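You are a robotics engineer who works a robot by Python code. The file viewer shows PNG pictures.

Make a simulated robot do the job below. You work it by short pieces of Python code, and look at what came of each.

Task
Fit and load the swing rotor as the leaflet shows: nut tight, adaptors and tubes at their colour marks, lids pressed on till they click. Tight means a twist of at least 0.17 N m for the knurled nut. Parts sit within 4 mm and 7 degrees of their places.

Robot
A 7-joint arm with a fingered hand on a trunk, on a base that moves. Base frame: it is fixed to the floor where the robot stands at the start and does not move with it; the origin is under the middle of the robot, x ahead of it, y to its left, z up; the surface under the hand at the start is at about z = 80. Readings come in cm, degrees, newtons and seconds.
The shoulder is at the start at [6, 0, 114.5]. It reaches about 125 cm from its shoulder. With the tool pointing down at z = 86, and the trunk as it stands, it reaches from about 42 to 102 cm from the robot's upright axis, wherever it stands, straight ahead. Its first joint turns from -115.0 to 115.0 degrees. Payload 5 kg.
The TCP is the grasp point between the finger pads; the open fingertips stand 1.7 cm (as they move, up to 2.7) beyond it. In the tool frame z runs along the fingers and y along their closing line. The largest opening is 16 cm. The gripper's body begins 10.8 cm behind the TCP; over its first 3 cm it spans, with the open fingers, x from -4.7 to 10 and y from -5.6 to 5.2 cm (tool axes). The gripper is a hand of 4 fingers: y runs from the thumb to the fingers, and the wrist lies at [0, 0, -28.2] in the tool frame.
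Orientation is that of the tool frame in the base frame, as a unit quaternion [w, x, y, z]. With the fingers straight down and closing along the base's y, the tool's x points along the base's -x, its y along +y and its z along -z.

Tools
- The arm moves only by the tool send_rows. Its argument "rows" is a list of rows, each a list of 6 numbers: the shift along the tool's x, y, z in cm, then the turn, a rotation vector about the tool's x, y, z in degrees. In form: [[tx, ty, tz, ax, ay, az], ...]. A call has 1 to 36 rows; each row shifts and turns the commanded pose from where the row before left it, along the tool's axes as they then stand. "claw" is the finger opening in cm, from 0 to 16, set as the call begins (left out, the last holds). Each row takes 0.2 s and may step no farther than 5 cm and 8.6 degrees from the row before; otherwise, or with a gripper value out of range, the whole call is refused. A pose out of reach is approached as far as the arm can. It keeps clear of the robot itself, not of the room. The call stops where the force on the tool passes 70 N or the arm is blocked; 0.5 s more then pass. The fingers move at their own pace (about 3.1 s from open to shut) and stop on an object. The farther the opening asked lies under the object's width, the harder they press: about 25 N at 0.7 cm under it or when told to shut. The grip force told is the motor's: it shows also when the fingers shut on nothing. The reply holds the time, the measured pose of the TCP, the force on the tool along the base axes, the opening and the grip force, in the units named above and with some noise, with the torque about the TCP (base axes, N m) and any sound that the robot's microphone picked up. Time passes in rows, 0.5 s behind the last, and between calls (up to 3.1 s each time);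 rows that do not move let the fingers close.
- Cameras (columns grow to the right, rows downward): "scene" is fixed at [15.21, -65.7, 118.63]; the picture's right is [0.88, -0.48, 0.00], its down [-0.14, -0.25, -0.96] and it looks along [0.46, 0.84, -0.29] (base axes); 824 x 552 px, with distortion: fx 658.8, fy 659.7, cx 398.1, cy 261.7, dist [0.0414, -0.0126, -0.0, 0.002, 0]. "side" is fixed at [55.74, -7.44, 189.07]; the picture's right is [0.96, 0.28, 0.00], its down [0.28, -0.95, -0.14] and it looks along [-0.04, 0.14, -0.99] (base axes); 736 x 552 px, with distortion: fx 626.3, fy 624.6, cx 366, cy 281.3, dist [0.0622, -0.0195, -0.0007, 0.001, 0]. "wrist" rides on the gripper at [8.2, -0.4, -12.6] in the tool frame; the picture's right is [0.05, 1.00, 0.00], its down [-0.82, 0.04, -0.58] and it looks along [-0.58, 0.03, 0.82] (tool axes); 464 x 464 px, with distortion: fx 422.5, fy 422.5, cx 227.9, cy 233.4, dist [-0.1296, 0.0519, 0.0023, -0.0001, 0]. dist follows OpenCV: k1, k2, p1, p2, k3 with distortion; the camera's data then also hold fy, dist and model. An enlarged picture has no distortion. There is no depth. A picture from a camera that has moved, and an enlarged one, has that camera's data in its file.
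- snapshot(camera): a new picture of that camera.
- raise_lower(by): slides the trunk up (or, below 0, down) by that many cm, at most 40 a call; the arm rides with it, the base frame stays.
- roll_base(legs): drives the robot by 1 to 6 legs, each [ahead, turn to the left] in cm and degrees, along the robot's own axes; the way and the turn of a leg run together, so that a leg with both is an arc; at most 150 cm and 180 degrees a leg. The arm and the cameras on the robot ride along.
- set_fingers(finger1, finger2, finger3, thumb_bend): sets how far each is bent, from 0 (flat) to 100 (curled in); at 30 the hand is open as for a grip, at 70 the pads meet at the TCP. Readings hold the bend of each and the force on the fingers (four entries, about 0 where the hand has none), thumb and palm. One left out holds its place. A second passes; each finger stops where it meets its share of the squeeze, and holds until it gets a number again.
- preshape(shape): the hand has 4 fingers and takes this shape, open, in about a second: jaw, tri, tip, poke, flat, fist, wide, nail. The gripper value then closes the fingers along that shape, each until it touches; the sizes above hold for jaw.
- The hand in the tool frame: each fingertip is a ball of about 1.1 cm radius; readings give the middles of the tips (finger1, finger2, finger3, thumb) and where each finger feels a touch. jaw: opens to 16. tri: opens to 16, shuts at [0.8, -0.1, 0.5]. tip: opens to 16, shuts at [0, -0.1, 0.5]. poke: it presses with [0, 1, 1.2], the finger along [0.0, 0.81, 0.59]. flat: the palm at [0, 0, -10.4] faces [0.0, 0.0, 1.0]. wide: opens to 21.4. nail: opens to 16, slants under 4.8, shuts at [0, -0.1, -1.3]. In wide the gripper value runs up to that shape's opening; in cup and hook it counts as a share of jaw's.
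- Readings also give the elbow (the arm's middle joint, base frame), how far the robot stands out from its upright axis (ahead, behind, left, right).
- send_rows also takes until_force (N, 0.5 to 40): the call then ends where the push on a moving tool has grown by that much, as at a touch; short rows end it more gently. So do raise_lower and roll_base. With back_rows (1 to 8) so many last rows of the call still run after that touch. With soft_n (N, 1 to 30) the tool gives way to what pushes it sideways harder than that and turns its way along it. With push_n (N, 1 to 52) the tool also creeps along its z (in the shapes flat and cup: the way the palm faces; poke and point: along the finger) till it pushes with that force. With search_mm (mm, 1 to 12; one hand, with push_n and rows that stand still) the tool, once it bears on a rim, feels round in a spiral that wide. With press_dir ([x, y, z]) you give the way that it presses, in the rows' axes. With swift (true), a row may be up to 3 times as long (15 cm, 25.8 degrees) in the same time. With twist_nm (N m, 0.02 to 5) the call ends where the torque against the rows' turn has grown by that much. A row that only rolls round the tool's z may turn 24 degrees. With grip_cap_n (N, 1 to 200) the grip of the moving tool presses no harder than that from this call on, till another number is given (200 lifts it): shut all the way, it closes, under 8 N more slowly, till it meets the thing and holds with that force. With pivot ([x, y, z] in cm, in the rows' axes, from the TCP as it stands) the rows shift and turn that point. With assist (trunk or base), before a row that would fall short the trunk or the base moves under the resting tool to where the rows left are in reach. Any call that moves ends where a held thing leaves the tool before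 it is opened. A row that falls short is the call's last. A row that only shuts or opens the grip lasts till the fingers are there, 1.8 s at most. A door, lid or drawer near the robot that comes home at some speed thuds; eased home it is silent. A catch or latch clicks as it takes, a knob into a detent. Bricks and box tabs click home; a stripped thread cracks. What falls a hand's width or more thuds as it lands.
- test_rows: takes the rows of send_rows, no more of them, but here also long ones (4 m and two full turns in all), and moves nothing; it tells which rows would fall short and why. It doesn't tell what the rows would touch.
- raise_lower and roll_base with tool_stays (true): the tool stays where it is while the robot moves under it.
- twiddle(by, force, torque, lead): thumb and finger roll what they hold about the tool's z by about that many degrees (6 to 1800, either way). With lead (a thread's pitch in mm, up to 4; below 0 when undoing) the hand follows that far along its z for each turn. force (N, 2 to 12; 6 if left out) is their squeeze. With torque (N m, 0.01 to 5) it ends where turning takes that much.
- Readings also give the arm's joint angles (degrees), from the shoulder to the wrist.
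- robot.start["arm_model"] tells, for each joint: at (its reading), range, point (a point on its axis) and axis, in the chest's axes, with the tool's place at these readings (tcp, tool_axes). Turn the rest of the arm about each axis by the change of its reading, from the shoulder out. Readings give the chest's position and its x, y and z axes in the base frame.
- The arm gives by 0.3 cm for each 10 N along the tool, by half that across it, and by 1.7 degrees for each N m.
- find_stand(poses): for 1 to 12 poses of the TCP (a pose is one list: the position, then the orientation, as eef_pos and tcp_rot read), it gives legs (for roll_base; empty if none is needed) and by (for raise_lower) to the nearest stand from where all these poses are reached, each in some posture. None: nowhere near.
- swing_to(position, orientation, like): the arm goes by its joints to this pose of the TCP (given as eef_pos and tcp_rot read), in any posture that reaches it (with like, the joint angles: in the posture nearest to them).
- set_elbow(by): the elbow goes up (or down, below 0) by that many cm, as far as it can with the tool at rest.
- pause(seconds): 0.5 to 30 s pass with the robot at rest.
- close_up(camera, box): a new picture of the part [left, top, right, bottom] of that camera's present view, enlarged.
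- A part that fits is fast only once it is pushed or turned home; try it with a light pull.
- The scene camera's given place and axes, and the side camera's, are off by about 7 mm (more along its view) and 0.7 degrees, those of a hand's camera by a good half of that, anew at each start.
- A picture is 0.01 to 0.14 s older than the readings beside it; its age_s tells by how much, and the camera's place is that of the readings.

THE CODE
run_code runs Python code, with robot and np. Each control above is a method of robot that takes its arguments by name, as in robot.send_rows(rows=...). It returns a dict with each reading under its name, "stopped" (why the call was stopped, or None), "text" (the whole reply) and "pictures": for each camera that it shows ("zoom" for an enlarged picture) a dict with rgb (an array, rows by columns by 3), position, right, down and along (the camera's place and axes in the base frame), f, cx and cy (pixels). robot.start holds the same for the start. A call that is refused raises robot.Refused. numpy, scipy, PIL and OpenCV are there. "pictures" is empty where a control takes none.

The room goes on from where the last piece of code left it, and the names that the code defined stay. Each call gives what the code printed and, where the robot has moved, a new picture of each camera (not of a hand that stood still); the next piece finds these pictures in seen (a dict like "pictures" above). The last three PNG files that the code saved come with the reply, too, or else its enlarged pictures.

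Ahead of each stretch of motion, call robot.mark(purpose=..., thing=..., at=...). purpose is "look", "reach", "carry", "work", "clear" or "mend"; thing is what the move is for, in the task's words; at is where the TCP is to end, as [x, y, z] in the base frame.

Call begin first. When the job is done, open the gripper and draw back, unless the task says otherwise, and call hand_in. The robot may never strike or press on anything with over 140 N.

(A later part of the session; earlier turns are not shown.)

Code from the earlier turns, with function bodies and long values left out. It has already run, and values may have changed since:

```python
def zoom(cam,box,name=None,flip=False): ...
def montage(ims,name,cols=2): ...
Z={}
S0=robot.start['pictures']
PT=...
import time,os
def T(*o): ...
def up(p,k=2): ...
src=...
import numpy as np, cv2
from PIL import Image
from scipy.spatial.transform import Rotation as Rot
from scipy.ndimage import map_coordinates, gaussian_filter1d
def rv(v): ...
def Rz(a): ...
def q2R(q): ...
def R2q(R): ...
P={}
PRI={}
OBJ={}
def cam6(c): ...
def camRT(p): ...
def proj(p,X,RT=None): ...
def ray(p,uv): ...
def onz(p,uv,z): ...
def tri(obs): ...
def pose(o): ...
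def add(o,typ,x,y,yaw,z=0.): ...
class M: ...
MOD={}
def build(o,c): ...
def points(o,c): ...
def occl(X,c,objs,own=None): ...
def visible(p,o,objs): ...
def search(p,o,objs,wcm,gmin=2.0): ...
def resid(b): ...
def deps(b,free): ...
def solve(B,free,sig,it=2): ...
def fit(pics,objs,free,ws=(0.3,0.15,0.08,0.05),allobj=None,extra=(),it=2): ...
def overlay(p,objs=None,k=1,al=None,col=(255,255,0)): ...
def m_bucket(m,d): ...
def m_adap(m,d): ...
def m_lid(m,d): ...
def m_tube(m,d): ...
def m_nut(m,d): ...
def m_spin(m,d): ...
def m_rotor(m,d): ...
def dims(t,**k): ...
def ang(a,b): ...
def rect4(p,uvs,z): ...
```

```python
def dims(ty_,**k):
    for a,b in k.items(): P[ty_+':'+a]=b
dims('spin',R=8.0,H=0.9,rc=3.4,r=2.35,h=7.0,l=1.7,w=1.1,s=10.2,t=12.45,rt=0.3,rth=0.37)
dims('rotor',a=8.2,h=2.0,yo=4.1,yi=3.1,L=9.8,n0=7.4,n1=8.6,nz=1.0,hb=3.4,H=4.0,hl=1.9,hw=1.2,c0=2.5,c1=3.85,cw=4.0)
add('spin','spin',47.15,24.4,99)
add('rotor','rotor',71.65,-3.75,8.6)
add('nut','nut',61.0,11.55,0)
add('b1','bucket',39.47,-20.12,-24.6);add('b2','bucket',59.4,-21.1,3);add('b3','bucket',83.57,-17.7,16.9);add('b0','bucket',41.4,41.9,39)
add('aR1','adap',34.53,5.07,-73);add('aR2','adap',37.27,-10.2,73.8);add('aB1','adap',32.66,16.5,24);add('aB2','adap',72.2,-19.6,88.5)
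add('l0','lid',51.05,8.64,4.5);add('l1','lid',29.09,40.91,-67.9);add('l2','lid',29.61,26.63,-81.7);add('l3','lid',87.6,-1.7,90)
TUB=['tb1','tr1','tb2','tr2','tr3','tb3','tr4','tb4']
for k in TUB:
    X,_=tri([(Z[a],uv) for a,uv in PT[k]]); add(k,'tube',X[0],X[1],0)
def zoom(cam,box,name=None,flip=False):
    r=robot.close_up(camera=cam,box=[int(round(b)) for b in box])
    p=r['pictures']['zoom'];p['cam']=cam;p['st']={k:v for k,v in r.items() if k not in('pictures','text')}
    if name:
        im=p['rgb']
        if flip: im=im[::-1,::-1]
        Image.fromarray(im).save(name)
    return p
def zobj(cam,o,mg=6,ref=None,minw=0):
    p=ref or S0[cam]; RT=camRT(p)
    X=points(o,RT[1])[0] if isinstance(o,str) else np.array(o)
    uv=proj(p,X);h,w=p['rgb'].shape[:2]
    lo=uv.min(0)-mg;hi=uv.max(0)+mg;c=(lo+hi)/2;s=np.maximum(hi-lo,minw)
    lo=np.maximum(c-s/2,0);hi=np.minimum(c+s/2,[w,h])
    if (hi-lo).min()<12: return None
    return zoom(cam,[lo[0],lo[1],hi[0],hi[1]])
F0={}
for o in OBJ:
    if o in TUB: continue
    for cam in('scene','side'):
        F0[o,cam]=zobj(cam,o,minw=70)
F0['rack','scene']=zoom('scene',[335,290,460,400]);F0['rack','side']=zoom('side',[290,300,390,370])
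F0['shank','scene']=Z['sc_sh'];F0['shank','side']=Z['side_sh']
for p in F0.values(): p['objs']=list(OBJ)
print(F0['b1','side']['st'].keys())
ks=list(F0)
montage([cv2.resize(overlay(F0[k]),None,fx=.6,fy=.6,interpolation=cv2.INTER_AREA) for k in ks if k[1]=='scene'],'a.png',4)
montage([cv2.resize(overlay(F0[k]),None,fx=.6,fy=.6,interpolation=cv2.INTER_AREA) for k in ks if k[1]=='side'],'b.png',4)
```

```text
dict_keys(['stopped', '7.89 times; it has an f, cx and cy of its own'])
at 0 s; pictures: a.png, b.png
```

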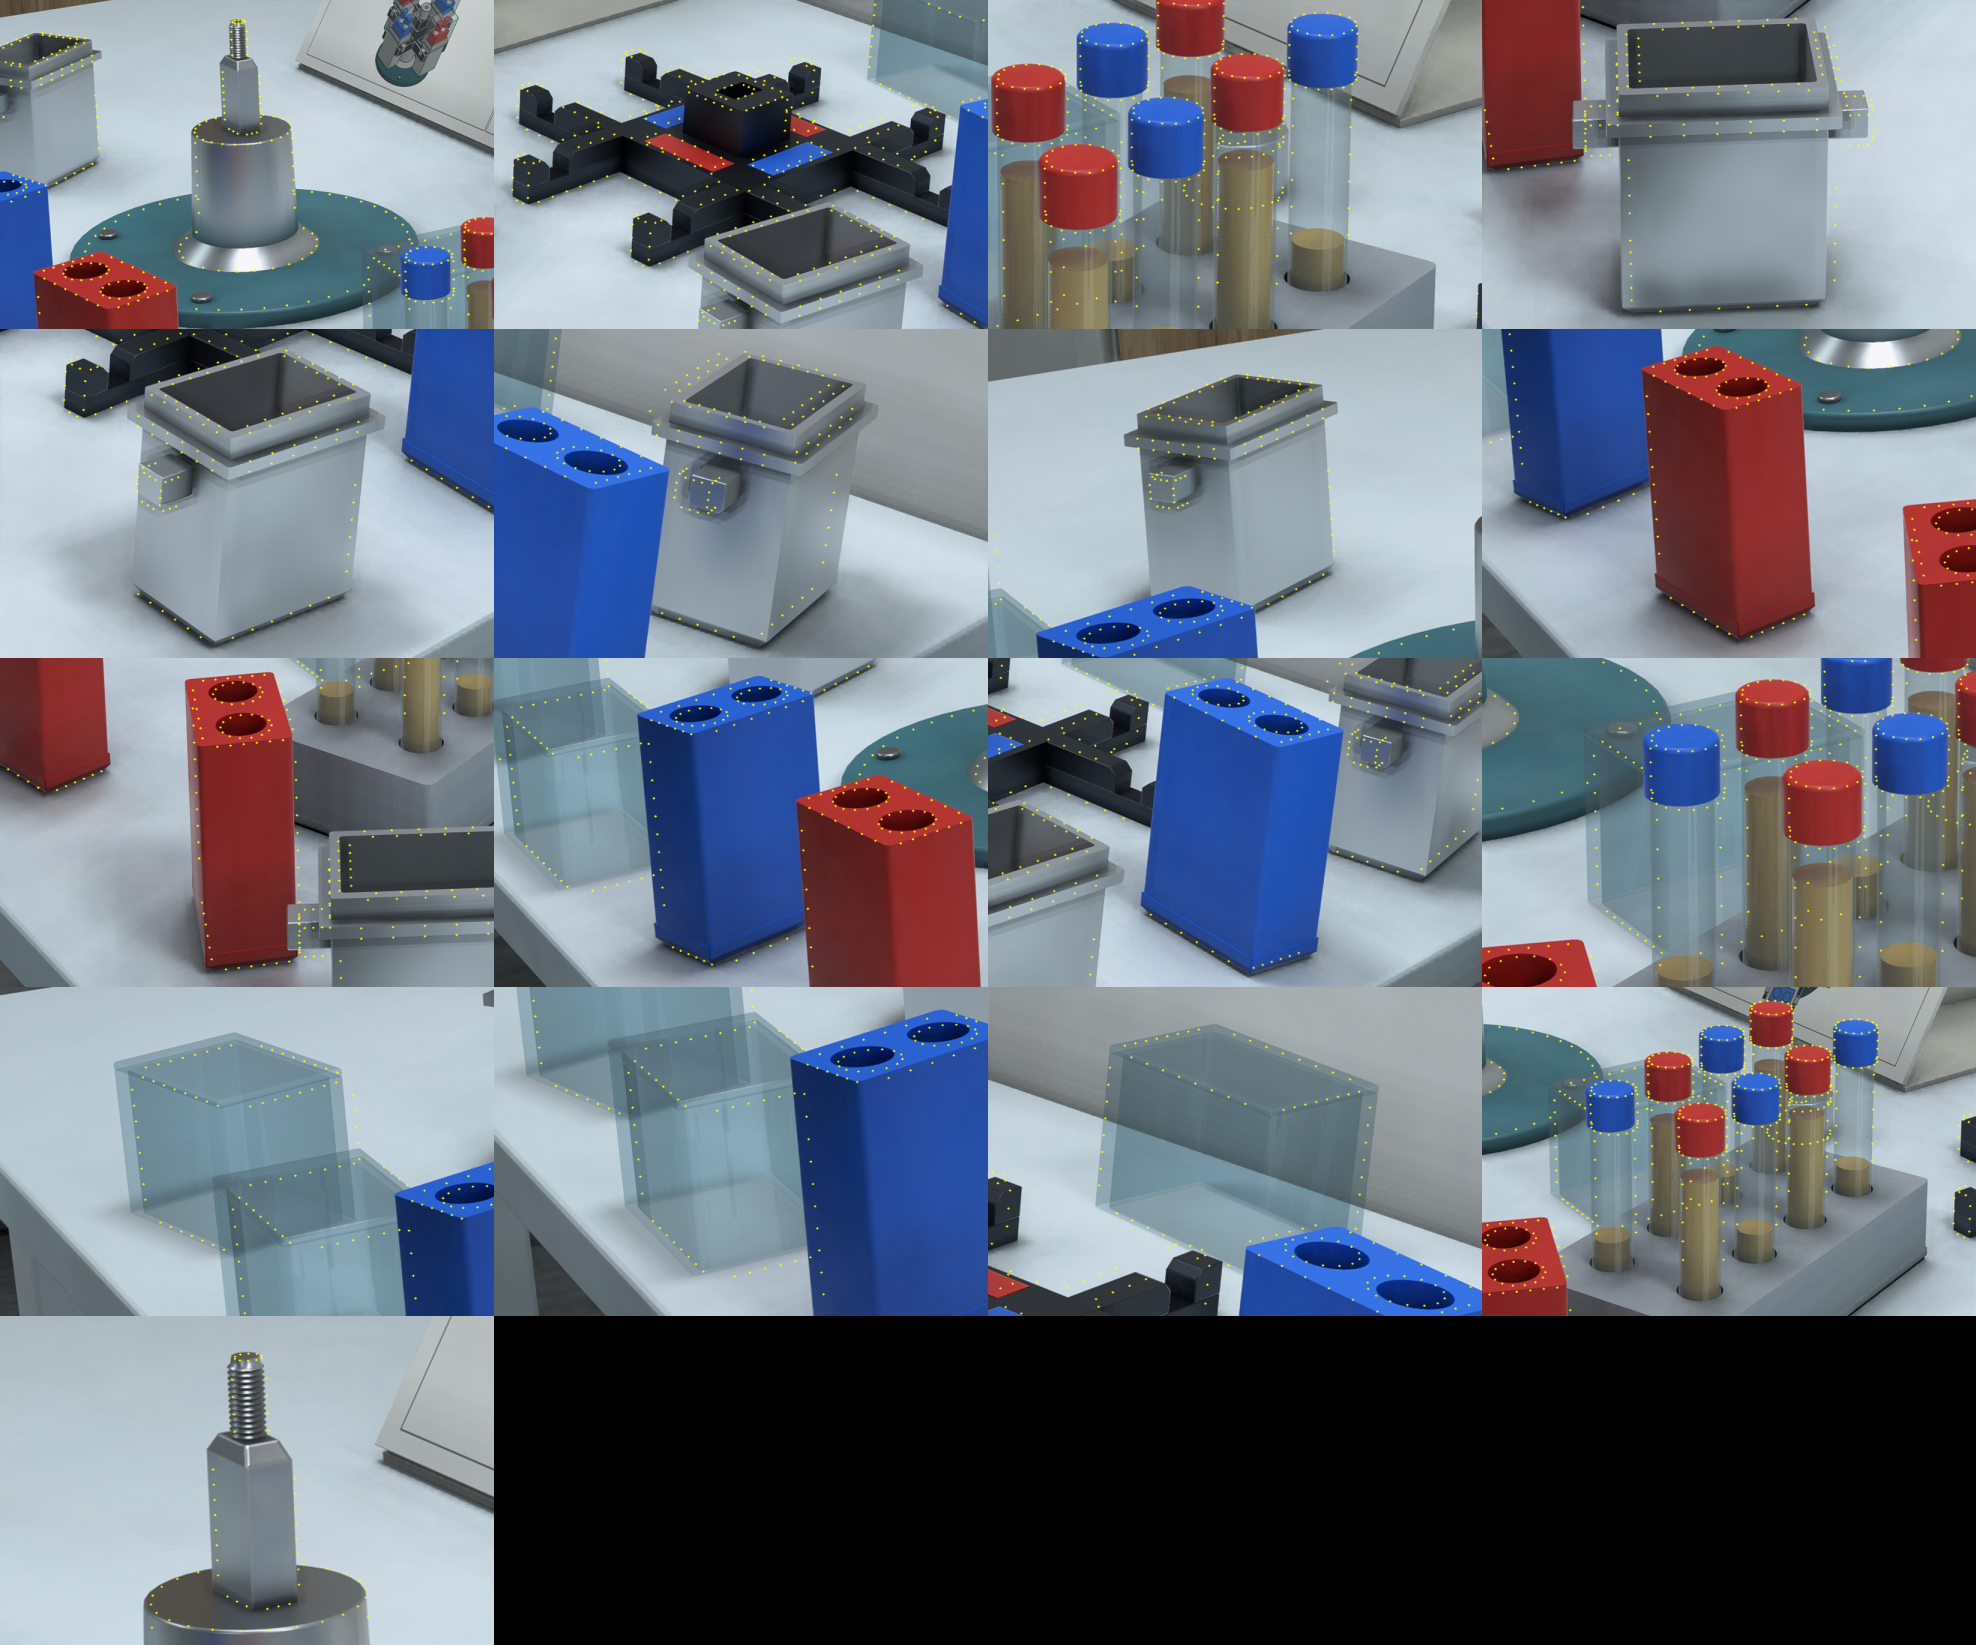

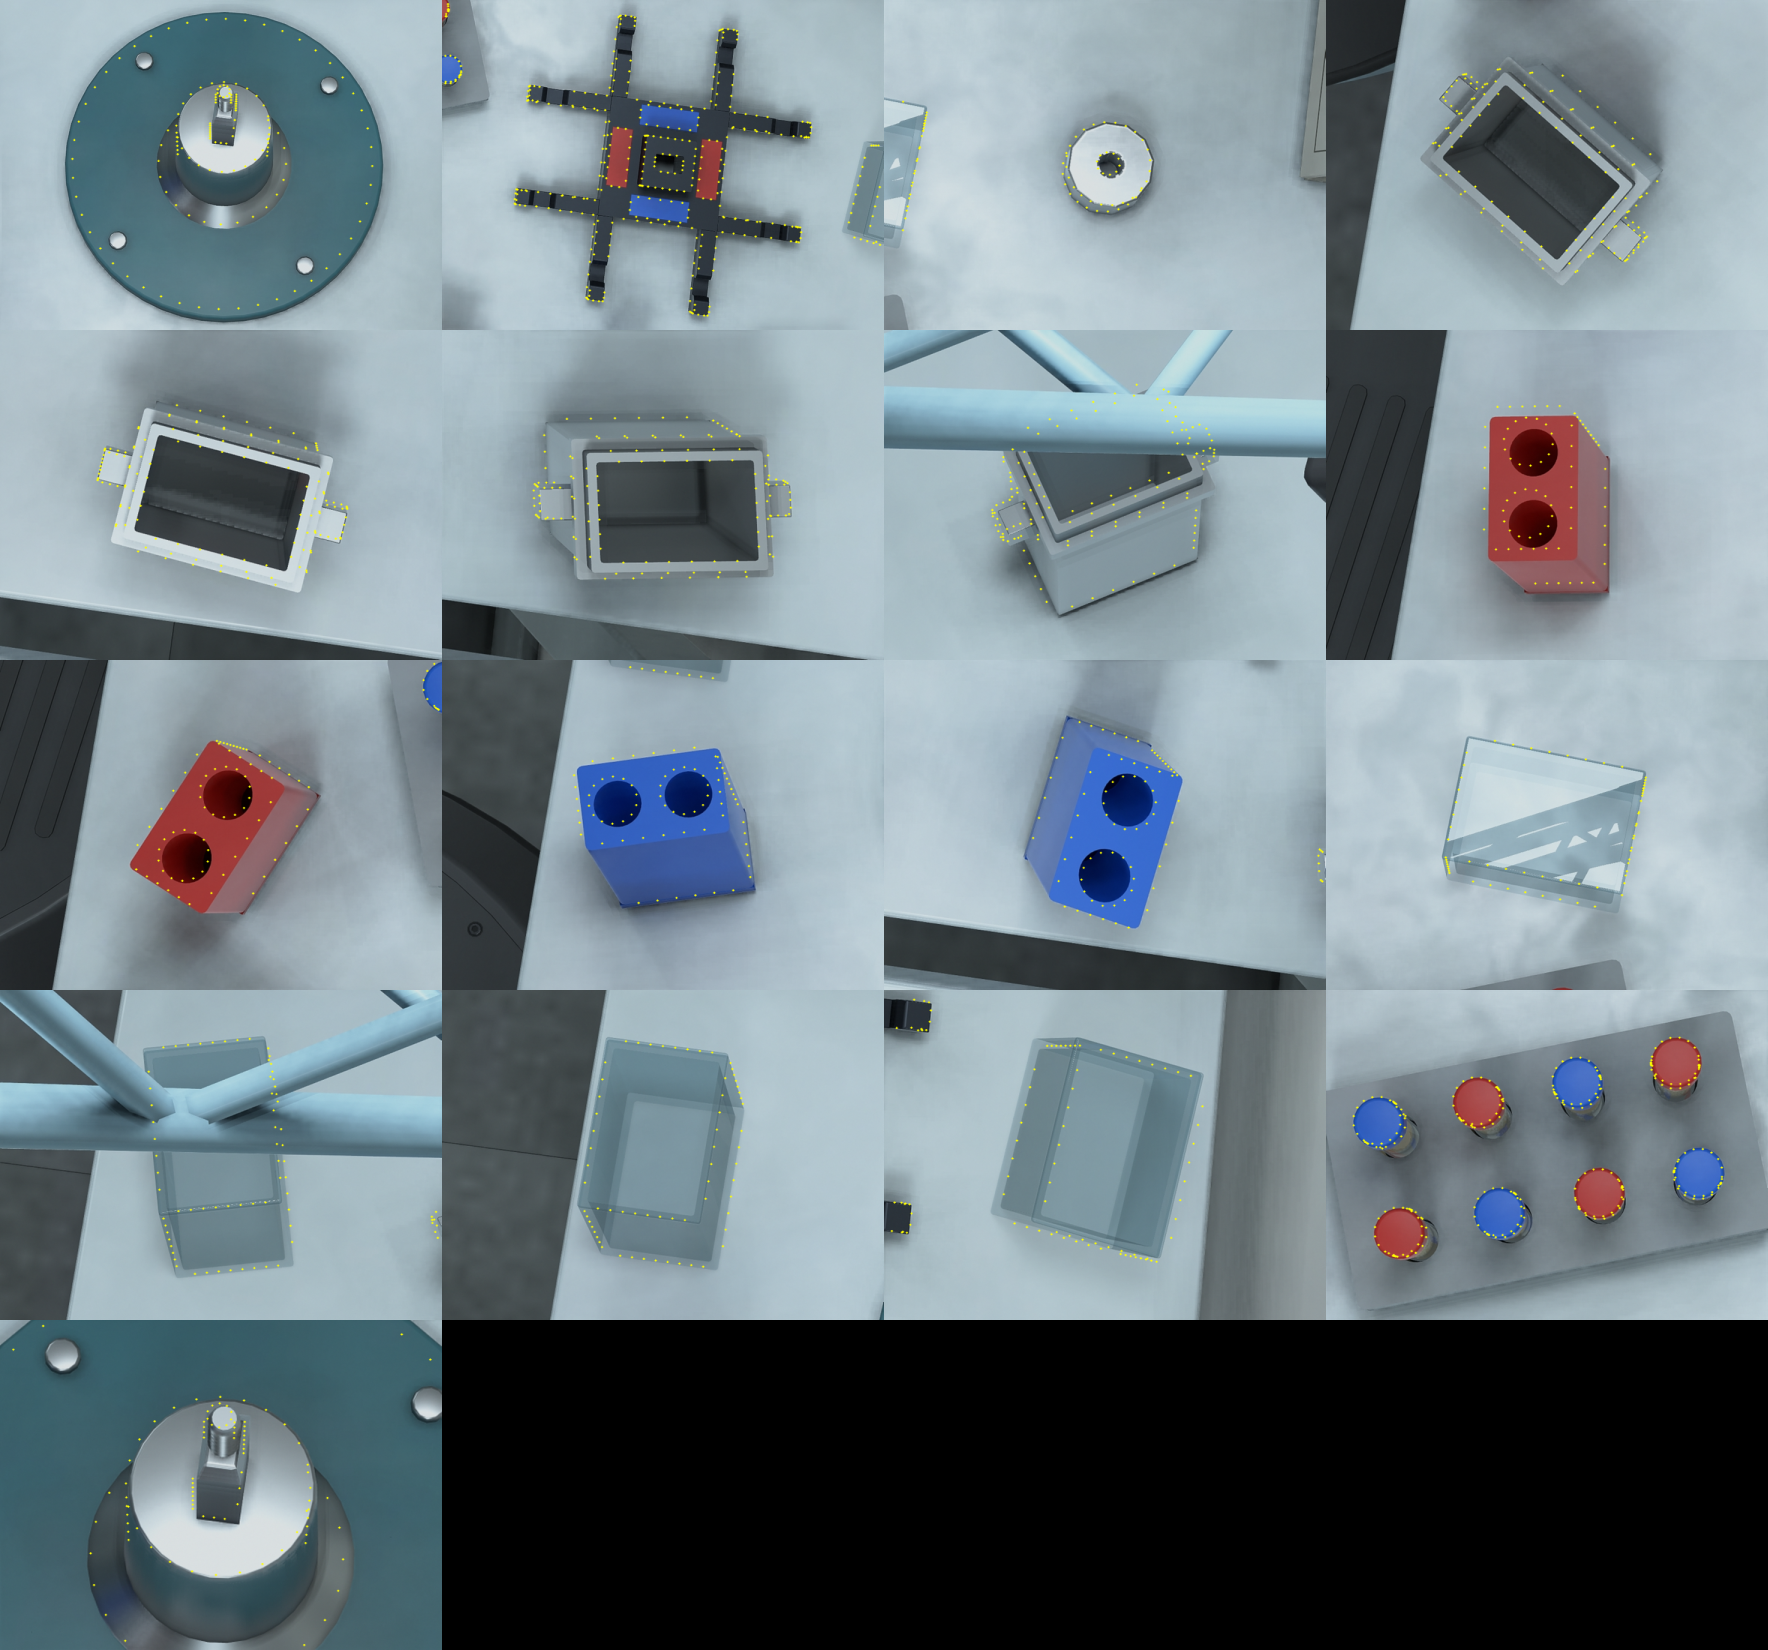

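```python
P['spin:R']=8.45
for c,sp,sr in(('scene',0.45,0.45),('side',0.45,0.45),('wrist',0.25,0.25)):
    for i in range(6):
        P[c+'.c%d'%i]=0.;PRI[c+'.c%d'%i]=(0,(sp*(1.6 if i==2 else 1)) if i<3 else sr)
for k in list(P):
    if ':' in k: PRI[k]=(P[k],0.3)
PRI['table']=(80.05,1.0)
CF=[c+'.c%d'%i for c in('scene','side') for i in range(6)]
CW=['wrist.c%d'%i for i in range(6)]
def PF(objs,keys=('x','y','yaw')): return [o+'.'+k for o in objs for k in keys if not(k=='yaw' and OBJ[o] in('tube','nut'))]
def DF(*ts): return [k for k in P if k.split(':')[0] in ts and ':' in k]
AD=['aR1','aR2','aB1','aB2'];BK=['b0','b1','b2','b3'];LD=['l0','l1','l2','l3']
F0['nut','scene']['skip']=['nut'];F0['rack','scene']['skip']=['nut'];F0['l0','scene']['skip']=['nut']
pics=list(F0.values())
t0=time.time()
ob=['rotor','spin']+AD+TUB
B,sd=fit(pics,ob,CF+PF(ob)+['table','adap:h','tube:h','tube:c0','spin:R'],ws=(0.5,0.3,0.15))
print(time.time()-t0,cam6('scene'),cam6('side'),P['table'])
ob2=BK+LD+['nut']
B,sd=fit(pics,ob2,PF(ob2),ws=(0.5,0.3))
ob=ob+ob2
B,sd=fit(pics,ob,CF+PF(ob)+['table']+DF('rotor','spin','adap','tube','bucket','lid','nut'),ws=(0.2,0.12,0.07))
print(time.time()-t0,cam6('scene'),cam6('side'),P['table'])
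def show():
    for t in MOD: print(t,{k.split(':')[1]:round(float(P[k]),2) for k in DF(t)})
    for o in OBJ: print(o,np.array([P[o+'.'+k] for k in('x','y','z','yaw','rx','ry')]))
show()
def mo(ps,name,cols=4,s=.6,objs=None): montage([cv2.resize(overlay(p,objs),None,fx=s,fy=s,interpolation=cv2.INTER_AREA) for p in ps],name,cols)
mo([F0[k] for k in ks if k[1]=='scene'],'a.png');mo([F0[k] for k in ks if k[1]=='side'],'b.png')
```

```text
16.482247829437256 [ 0.09  0.35  0.95  0.65  0.01 -0.22] [-0.24  0.08 -0.75  0.09  0.14  0.11] 80.86554807546285
46.6672637462616 [ 0.07  0.48  0.57  0.54 -0.02 -0.19] [-0.11 -0.06 -1.09  0.09  0.11  0.14] 80.53944869593977
bucket {'l': 5.84, 'w': 3.85, 'rl': 5.85, 'rw': 3.83, 'il': 5.23, 'iw': 3.21, 'fl': 6.56, 'fw': 4.53, 'h': 7.25, 'f1': 6.54, 'f0': 6.14, 't0': 4.65, 't1': 5.62, 'tl': 8.46, 'tw': 1.01, 'b': 0.16}
adap {'l': 5.11, 'w': 3.09, 'h': 8.46, 'b': 0.18, 'r': 0.83, 's': 1.26}
lid {'l': 6.56, 'w': 4.56, 'h': 5.14}
tube {'r': 0.9, 'h': 10.64, 'c0': 9.27, 'rb': 0.77}
nut {'r': 1.52, 'ri': 0.47, 'h': 1.9}
spin {'R': 8.51, 'H': 0.76, 'rc': 3.6, 'r': 2.34, 'h': 6.84, 'l': 1.8, 'w': 1.13, 's': 10.2, 't': 12.29, 'rt': 0.3, 'rth': 0.38}
rotor {'a': 8.26, 'h': 1.8, 'yo': 4.13, 'yi': 3.08, 'L': 9.85, 'n0': 7.4, 'n1': 8.6, 'nz': 1.0, 'hb': 3.44, 'H': 4.02, 'hl': 1.9, 'hw': 1.17, 'c0': 2.42, 'c1': 3.82, 'cw': 4.02}
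spin [47.33 24.72  0.   98.89  0.    0.  ]
rotor [71.82 -3.66  0.    8.17  0.    0.  ]
nut [61.21 11.68  0.    0.    0.    0.  ]
b1 [ 39.32 -20.09   0.   -24.28   0.     0.  ]
b2 [ 59.43 -21.12   0.     1.41   0.     0.  ]
b3 [ 83.77 -17.78   0.    16.76   0.     0.  ]
b0 [41.72 42.27  0.   39.14  0.    0.  ]
aR1 [ 34.73   5.     0.   -73.23   0.     0.  ]
aR2 [ 37.29 -10.16   0.    73.88   0.     0.  ]
aB1 [32.77 16.75  0.   23.95  0.    0.  ]
aB2 [ 72.22 -19.59   0.    87.64   0.     0.  ]
l0 [51.06  8.82  0.    4.55  0.    0.  ]
l1 [ 29.03  41.3    0.   -67.8    0.     0.  ]
l2 [ 29.51  26.97   0.   -82.14   0.     0.  ]
l3 [87.77 -1.44  0.   87.24  0.    0.  ]
tb1 [44.09 -3.43  0.    0.    0.    0.  ]
tr1 [47.32 -1.76  0.    0.    0.    0.  ]
tb2 [50.54 -0.09  0.    0.    0.    0.  ]
tr2 [53.76  1.58  0.    0.    0.    0.  ]
tr3 [45.95 -7.01  0.    0.    0.    0.  ]
tb3 [49.18 -5.34  0.    0.    0.    0.  ]
tr4 [52.39 -3.67  0.    0.    0.    0.  ]
tb4 [55.62 -2.    0.    0.    0.    0.  ]
at 0 s; pictures: a.png, b.png
```

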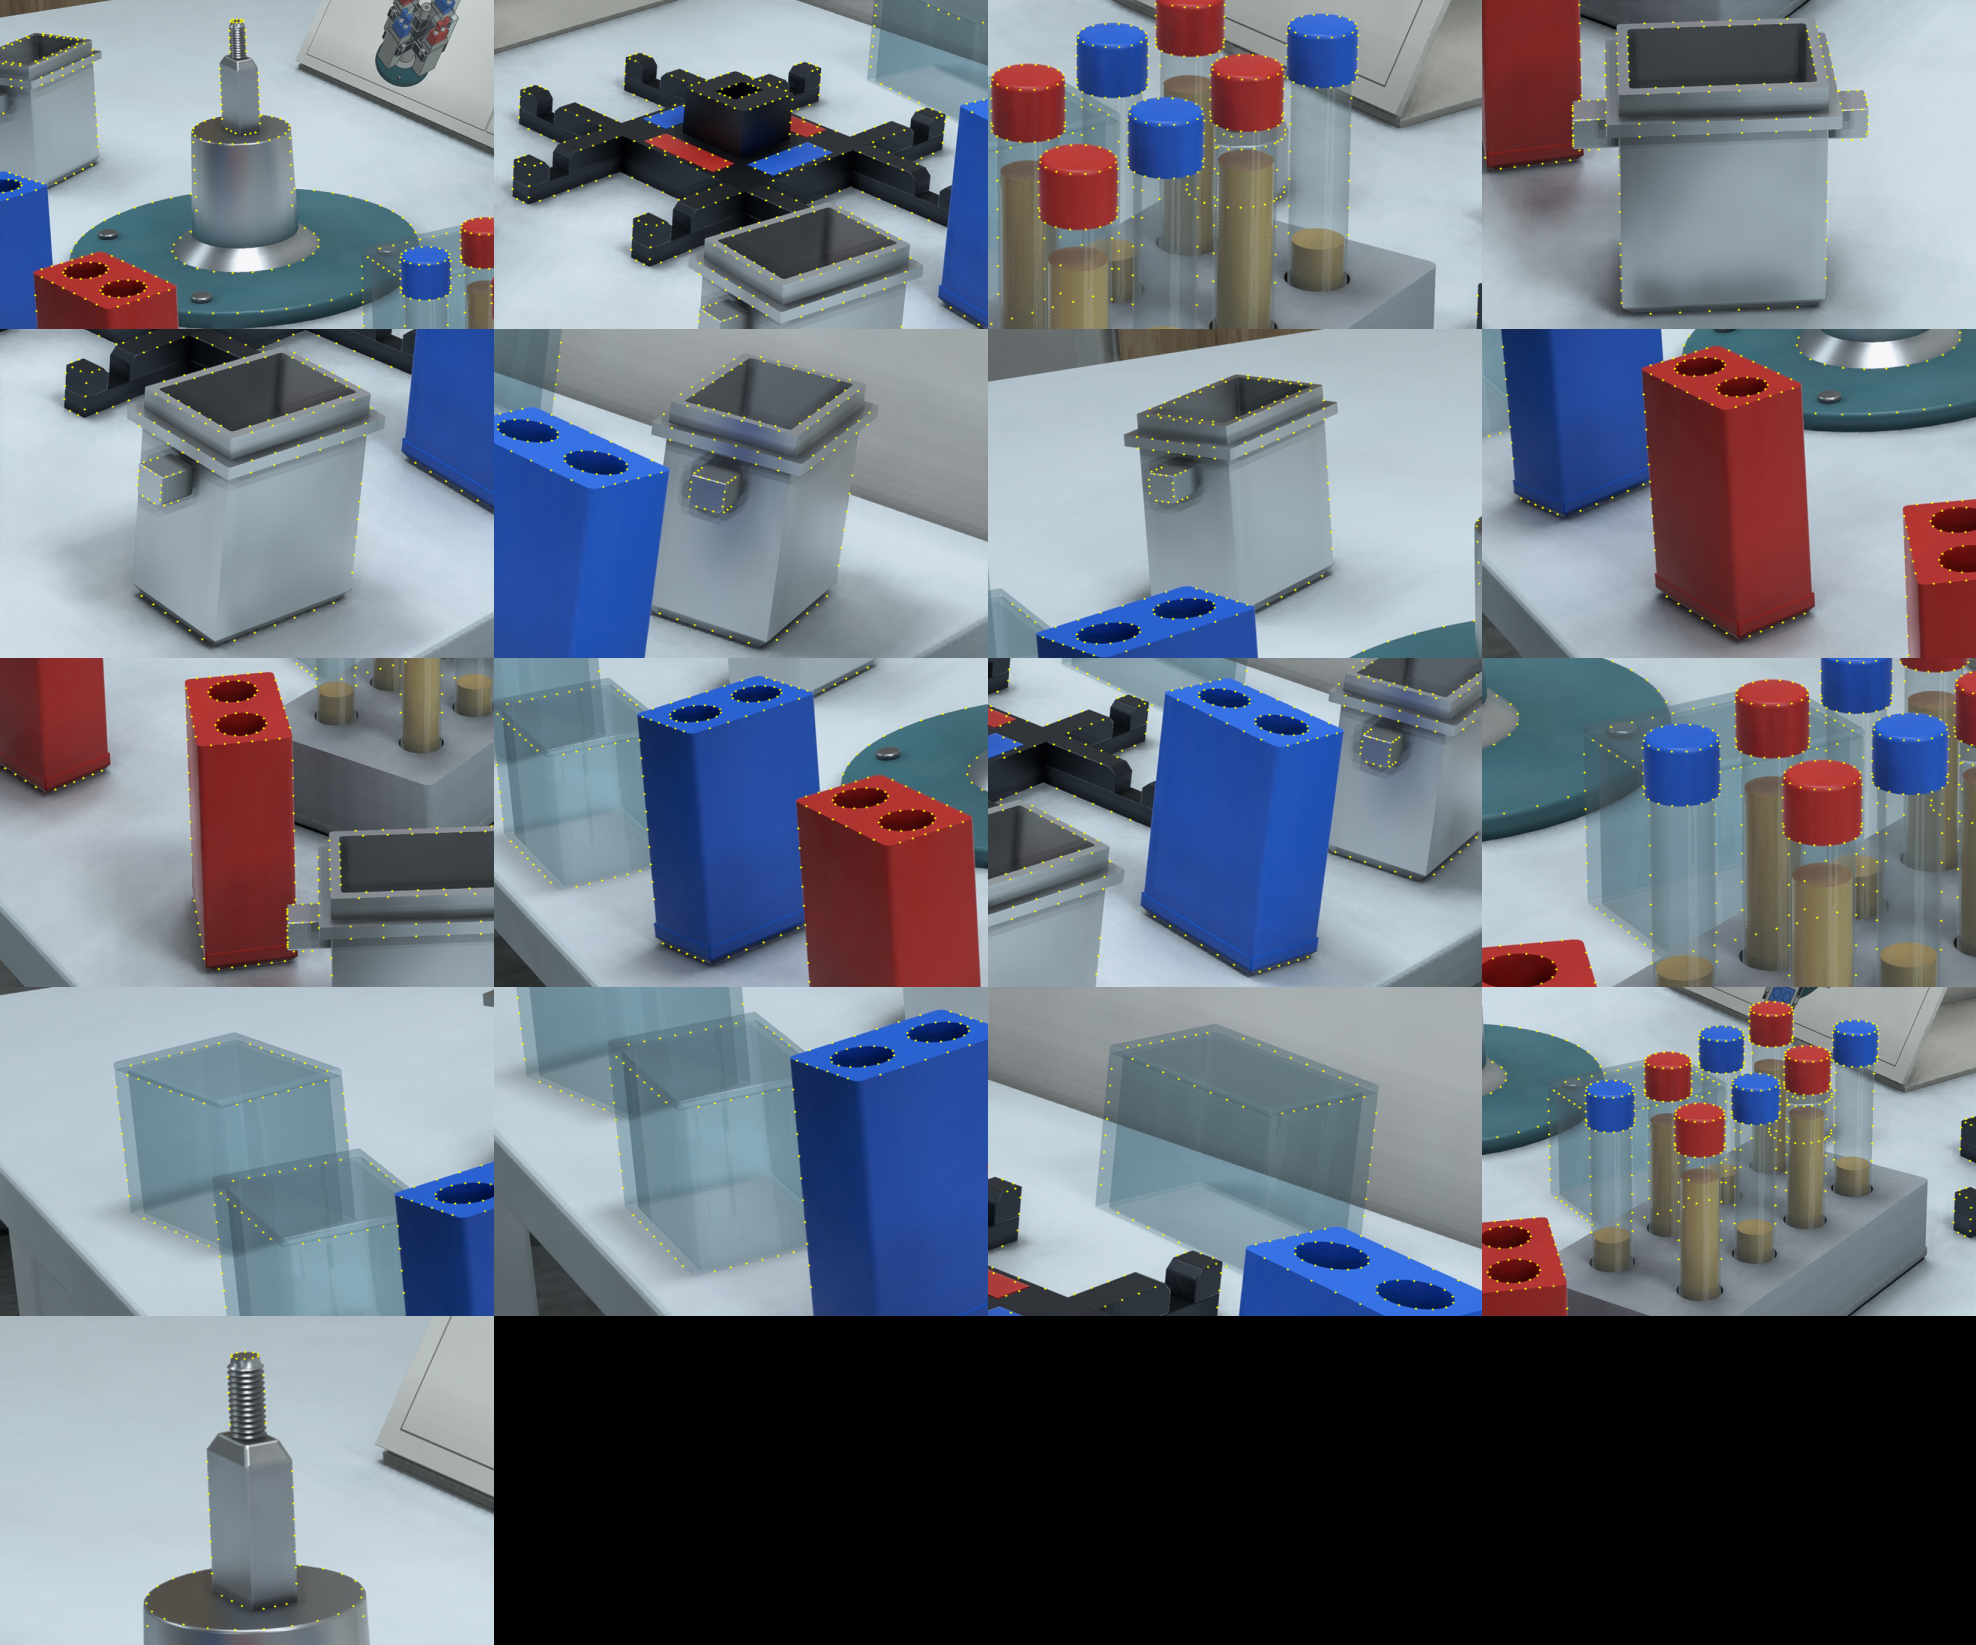

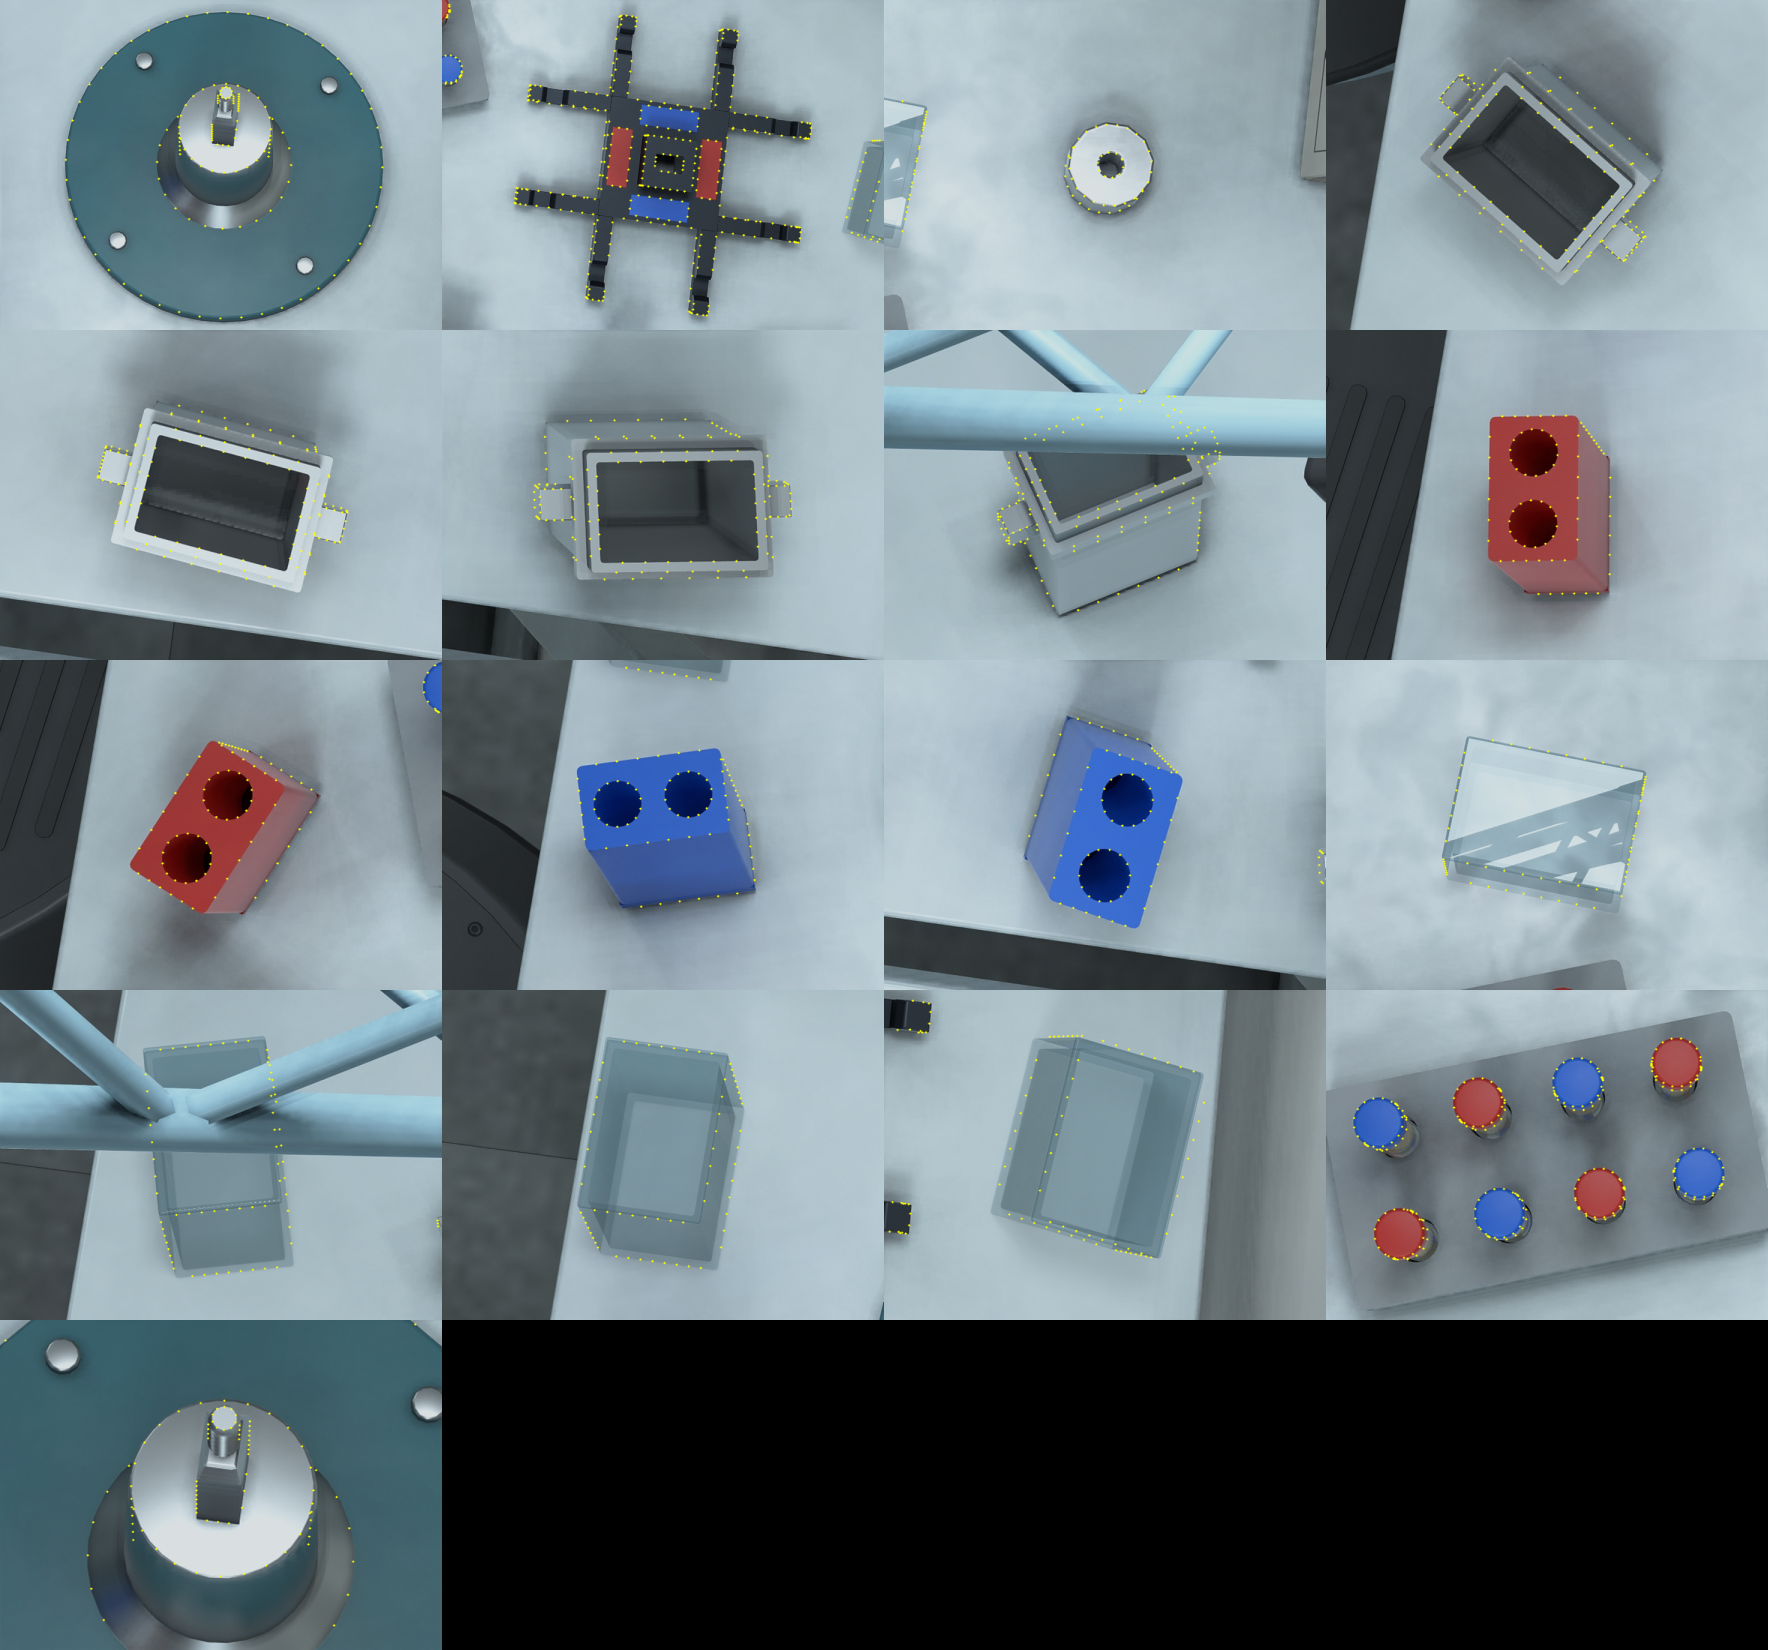

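```python
R0=np.diag([-1.,1,-1])
def TR(psi): return Rz(psi)@R0
def pz(x,y,z,psi): return [float(x),float(y),float(z)]+[float(v) for v in R2q(TR(psi))]
poses=[pz(34.7,5,89,-73),pz(34.7,5,103,-73),pz(37.3,-10.2,89,-106),pz(32.8,16.8,89,24),pz(32.8,16.8,103,24),pz(29.5,27,85,-82),pz(29,41.3,85,-68),pz(87.8,-1.4,85,-93),pz(87.8,-1.4,100,-93),pz(83.8,-17.8,87,17),pz(83.8,-17.8,100,17),pz(39.3,23.5,105,-81)]
r=robot.find_stand(poses=poses);print(r['text'])
for p in poses:
    print(p[:3],robot.find_stand(poses=[p])['text'])
```

```text
legs: []
by: -20.0
[34.7, 5.0, 89.0] legs: [[-7.5, 0.0]]
by: 0.0
[34.7, 5.0, 103.0] legs: []
by: -10.0
[37.3, -10.2, 89.0] legs: [[-7.5, 0.0]]
by: 0.0
[32.8, 16.8, 89.0] legs: [[-7.5, 0.0]]
by: 0.0
[32.8, 16.8, 103.0] legs: []
by: 0.0
[29.5, 27.0, 85.0] legs: []
by: 0.0
[29.0, 41.3, 85.0] legs: []
by: 0.0
[87.8, -1.4, 85.0] legs: [[7.5, 0.0]]
by: 0.0
[87.8, -1.4, 100.0] legs: [[7.5, 0.0]]
by: 0.0
[83.8, -17.8, 87.0] legs: [[7.5, 0.0]]
by: 0.0
[83.8, -17.8, 100.0] legs: [[7.5, 0.0]]
by: 0.0
[39.3, 23.5, 105.0] legs: []
by: 0.0
at 0 s; pictures: scene, wrist, side
```

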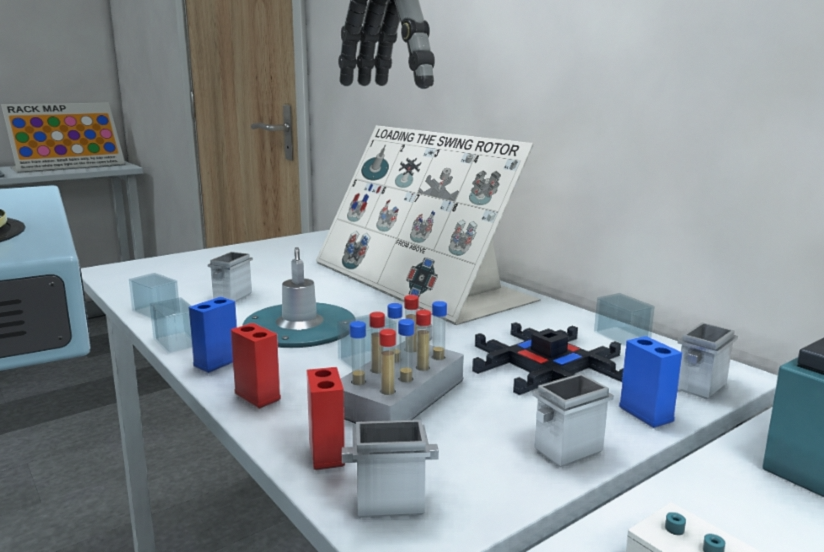

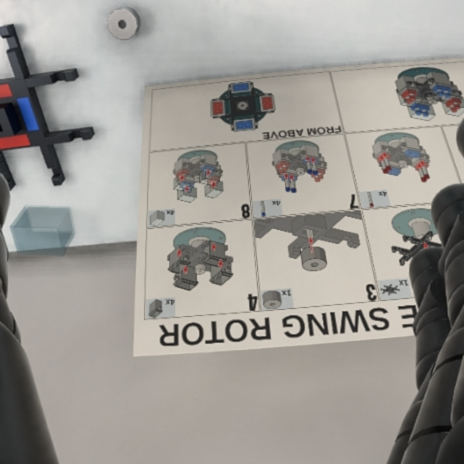

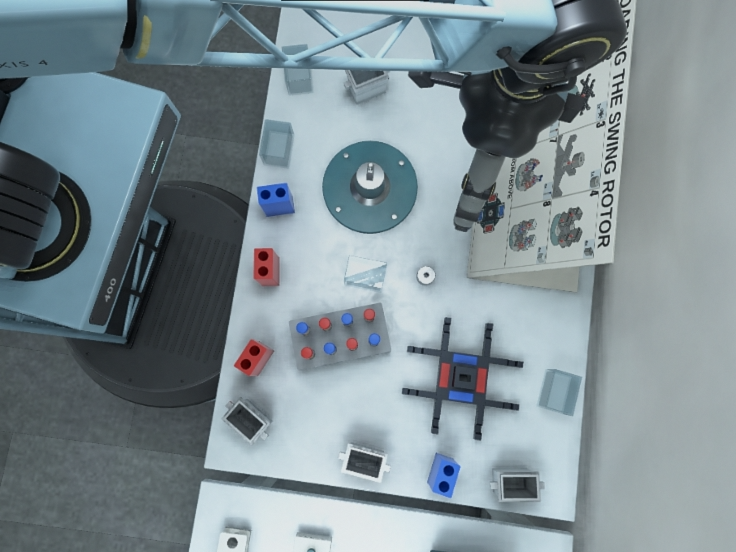

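```python
ST=dict(robot.start)
def curpose(s=None):
    s=s or ST
    return np.array(s['eef_pos'],float),q2R(s['tcp_rot'])
def yawof(R): 
    M_=R@R0.T; return float(np.degrees(np.arctan2(M_[1,0]-M_[0,1],M_[0,0]+M_[1,1])))
def torows(p,R,seq):
    rows=[]
    for q,Q in seq:
        rows.append([float(v) for v in list(R.T@(np.array(q)-p))+list(np.degrees(Rot.from_matrix(R.T@Q).as_rotvec()))]);p,R=np.array(q,float),Q
    return rows
def trytest(*wps):
    p,R=curpose();seq=[(np.array(w[:3],float),TR(w[3])) for w in wps]
    return robot.test_rows(rows=torows(p,R,seq))['text']
for w in [[(87.8,-1.4,100,-93),(87.8,-1.4,85,-93)],[(87.8,-1.4,100,87),(87.8,-1.4,85,87)],[(83.8,-17.8,100,17),(83.8,-17.8,87,17)],[(71.8,-3.7,100,8),(71.8,-3.7,84,8)],[(34.7,5,103,-73),(34.7,5,89,-73)],[(34.7,5,103,17),(34.7,5,89,17)],[(32.8,16.8,103,24),(32.8,16.8,89,24)],[(29.5,27,100,-82),(29.5,27,85,-82)],[(37.3,-10.2,103,74),(37.3,-10.2,89,74)],[(39.3,-20,100,-24),(39.3,-20,87,-24)]]:
    print(w,'\n   ',trytest(*w))
```

```text
[(87.8, -1.4, 100, -93), (87.8, -1.4, 85, -93)] 
    every row is in reach
fingertips at the last pose, as now bent (base frame): [[97.0, 1.0, 84.4], [96.8, -2.0, 84.4], [96.7, -5.0, 84.4], [78.6, -1.1, 84.7]]
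[(87.8, -1.4, 100, 87), (87.8, -1.4, 85, 87)] 
    every row is in reach
fingertips at the last pose, as now bent (base frame): [[78.7, -4.1, 84.4], [78.8, -1.1, 84.4], [79.0, 1.9, 84.4], [97.0, -2.0, 84.7]]
[(83.8, -17.8, 100, 17), (83.8, -17.8, 87, 17)] 
    every row is in reach
fingertips at the last pose, as now bent (base frame): [[78.3, -10.2, 86.4], [81.2, -9.3, 86.4], [84.1, -8.5, 86.4], [86.5, -26.8, 86.8]]
[(71.8, -3.7, 100, 8), (71.8, -3.7, 84, 8)] 
    every row is in reach
fingertips at the last pose, as now bent (base frame): [[67.6, 4.6, 83.4], [70.6, 5.0, 83.4], [73.5, 5.5, 83.4], [73.1, -13.0, 83.7]]
[(34.7, 5, 103, -73), (34.7, 5, 89, -73)] 
    would fall short: row 1, 2 (row 1: joint 4 at its end (1 is at the shoulder); short by 2.6 cm and 5.0 degrees; the last pose is in reach with the trunk moved by -20.0 cm; with assist the robot looks for a place from which the rows are in reach)
fingertips at the last pose, as now bent (base frame): [[42.5, 10.3, 88.3], [43.3, 7.5, 88.4], [44.2, 4.6, 88.4], [25.9, 2.1, 88.7]]
[(34.7, 5, 103, 17), (34.7, 5, 89, 17)] 
    would fall short: row 1, 2 (row 1: joint 4 at its end (1 is at the shoulder); short by 2.4 cm and 1.0 degrees; the last pose is in reach with the trunk moved by -20.0 cm; with assist the robot looks for a place from which the rows are in reach)
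fingertips at the last pose, as now bent (base frame): [[29.2, 12.6, 88.3], [32.1, 13.4, 88.3], [35.0, 14.3, 88.3], [37.4, -4.0, 88.7]]
[(32.8, 16.8, 103, 24), (32.8, 16.8, 89, 24)] 
    would fall short: row 2 (row 2: joint 4 at its end (1 is at the shoulder); short by 14.0 cm and 0.0 degrees; the last pose is in reach with the trunk moved by -15.0 cm; with assist the robot looks for a place from which the rows are in reach)
fingertips at the last pose, as now bent (base frame): [[26.4, 23.6, 88.3], [29.2, 24.9, 88.3], [31.9, 26.1, 88.3], [36.6, 8.2, 88.6]]
[(29.5, 27, 100, -82), (29.5, 27, 85, -82)] 
    every row is in reach
fingertips at the last pose, as now bent (base frame): [[38.0, 31.1, 84.3], [38.4, 28.1, 84.3], [38.9, 25.1, 84.3], [20.4, 25.6, 84.6]]
[(37.3, -10.2, 103, 74), (37.3, -10.2, 89, 74)] 
    would fall short: row 2 (row 2: joint 4, 7 at its end (1 is at the shoulder); short by 11.3 cm and 0.0 degrees; the last pose is in reach with the trunk moved by -15.0 cm; with assist the robot looks for a place from which the rows are in reach)
fingertips at the last pose, as now bent (base frame): [[27.9, -10.8, 88.4], [28.7, -7.9, 88.4], [29.5, -5.0, 88.4], [46.2, -12.9, 88.7]]
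[(39.3, -20, 100, -24), (39.3, -20, 87, -24)] 
    every row is in reach
fingertips at the last pose, as now bent (base frame): [[40.2, -10.7, 86.4], [43.0, -11.9, 86.4], [45.7, -13.2, 86.4], [35.6, -28.6, 86.8]]
at 0 s; pictures: scene, wrist, side
```

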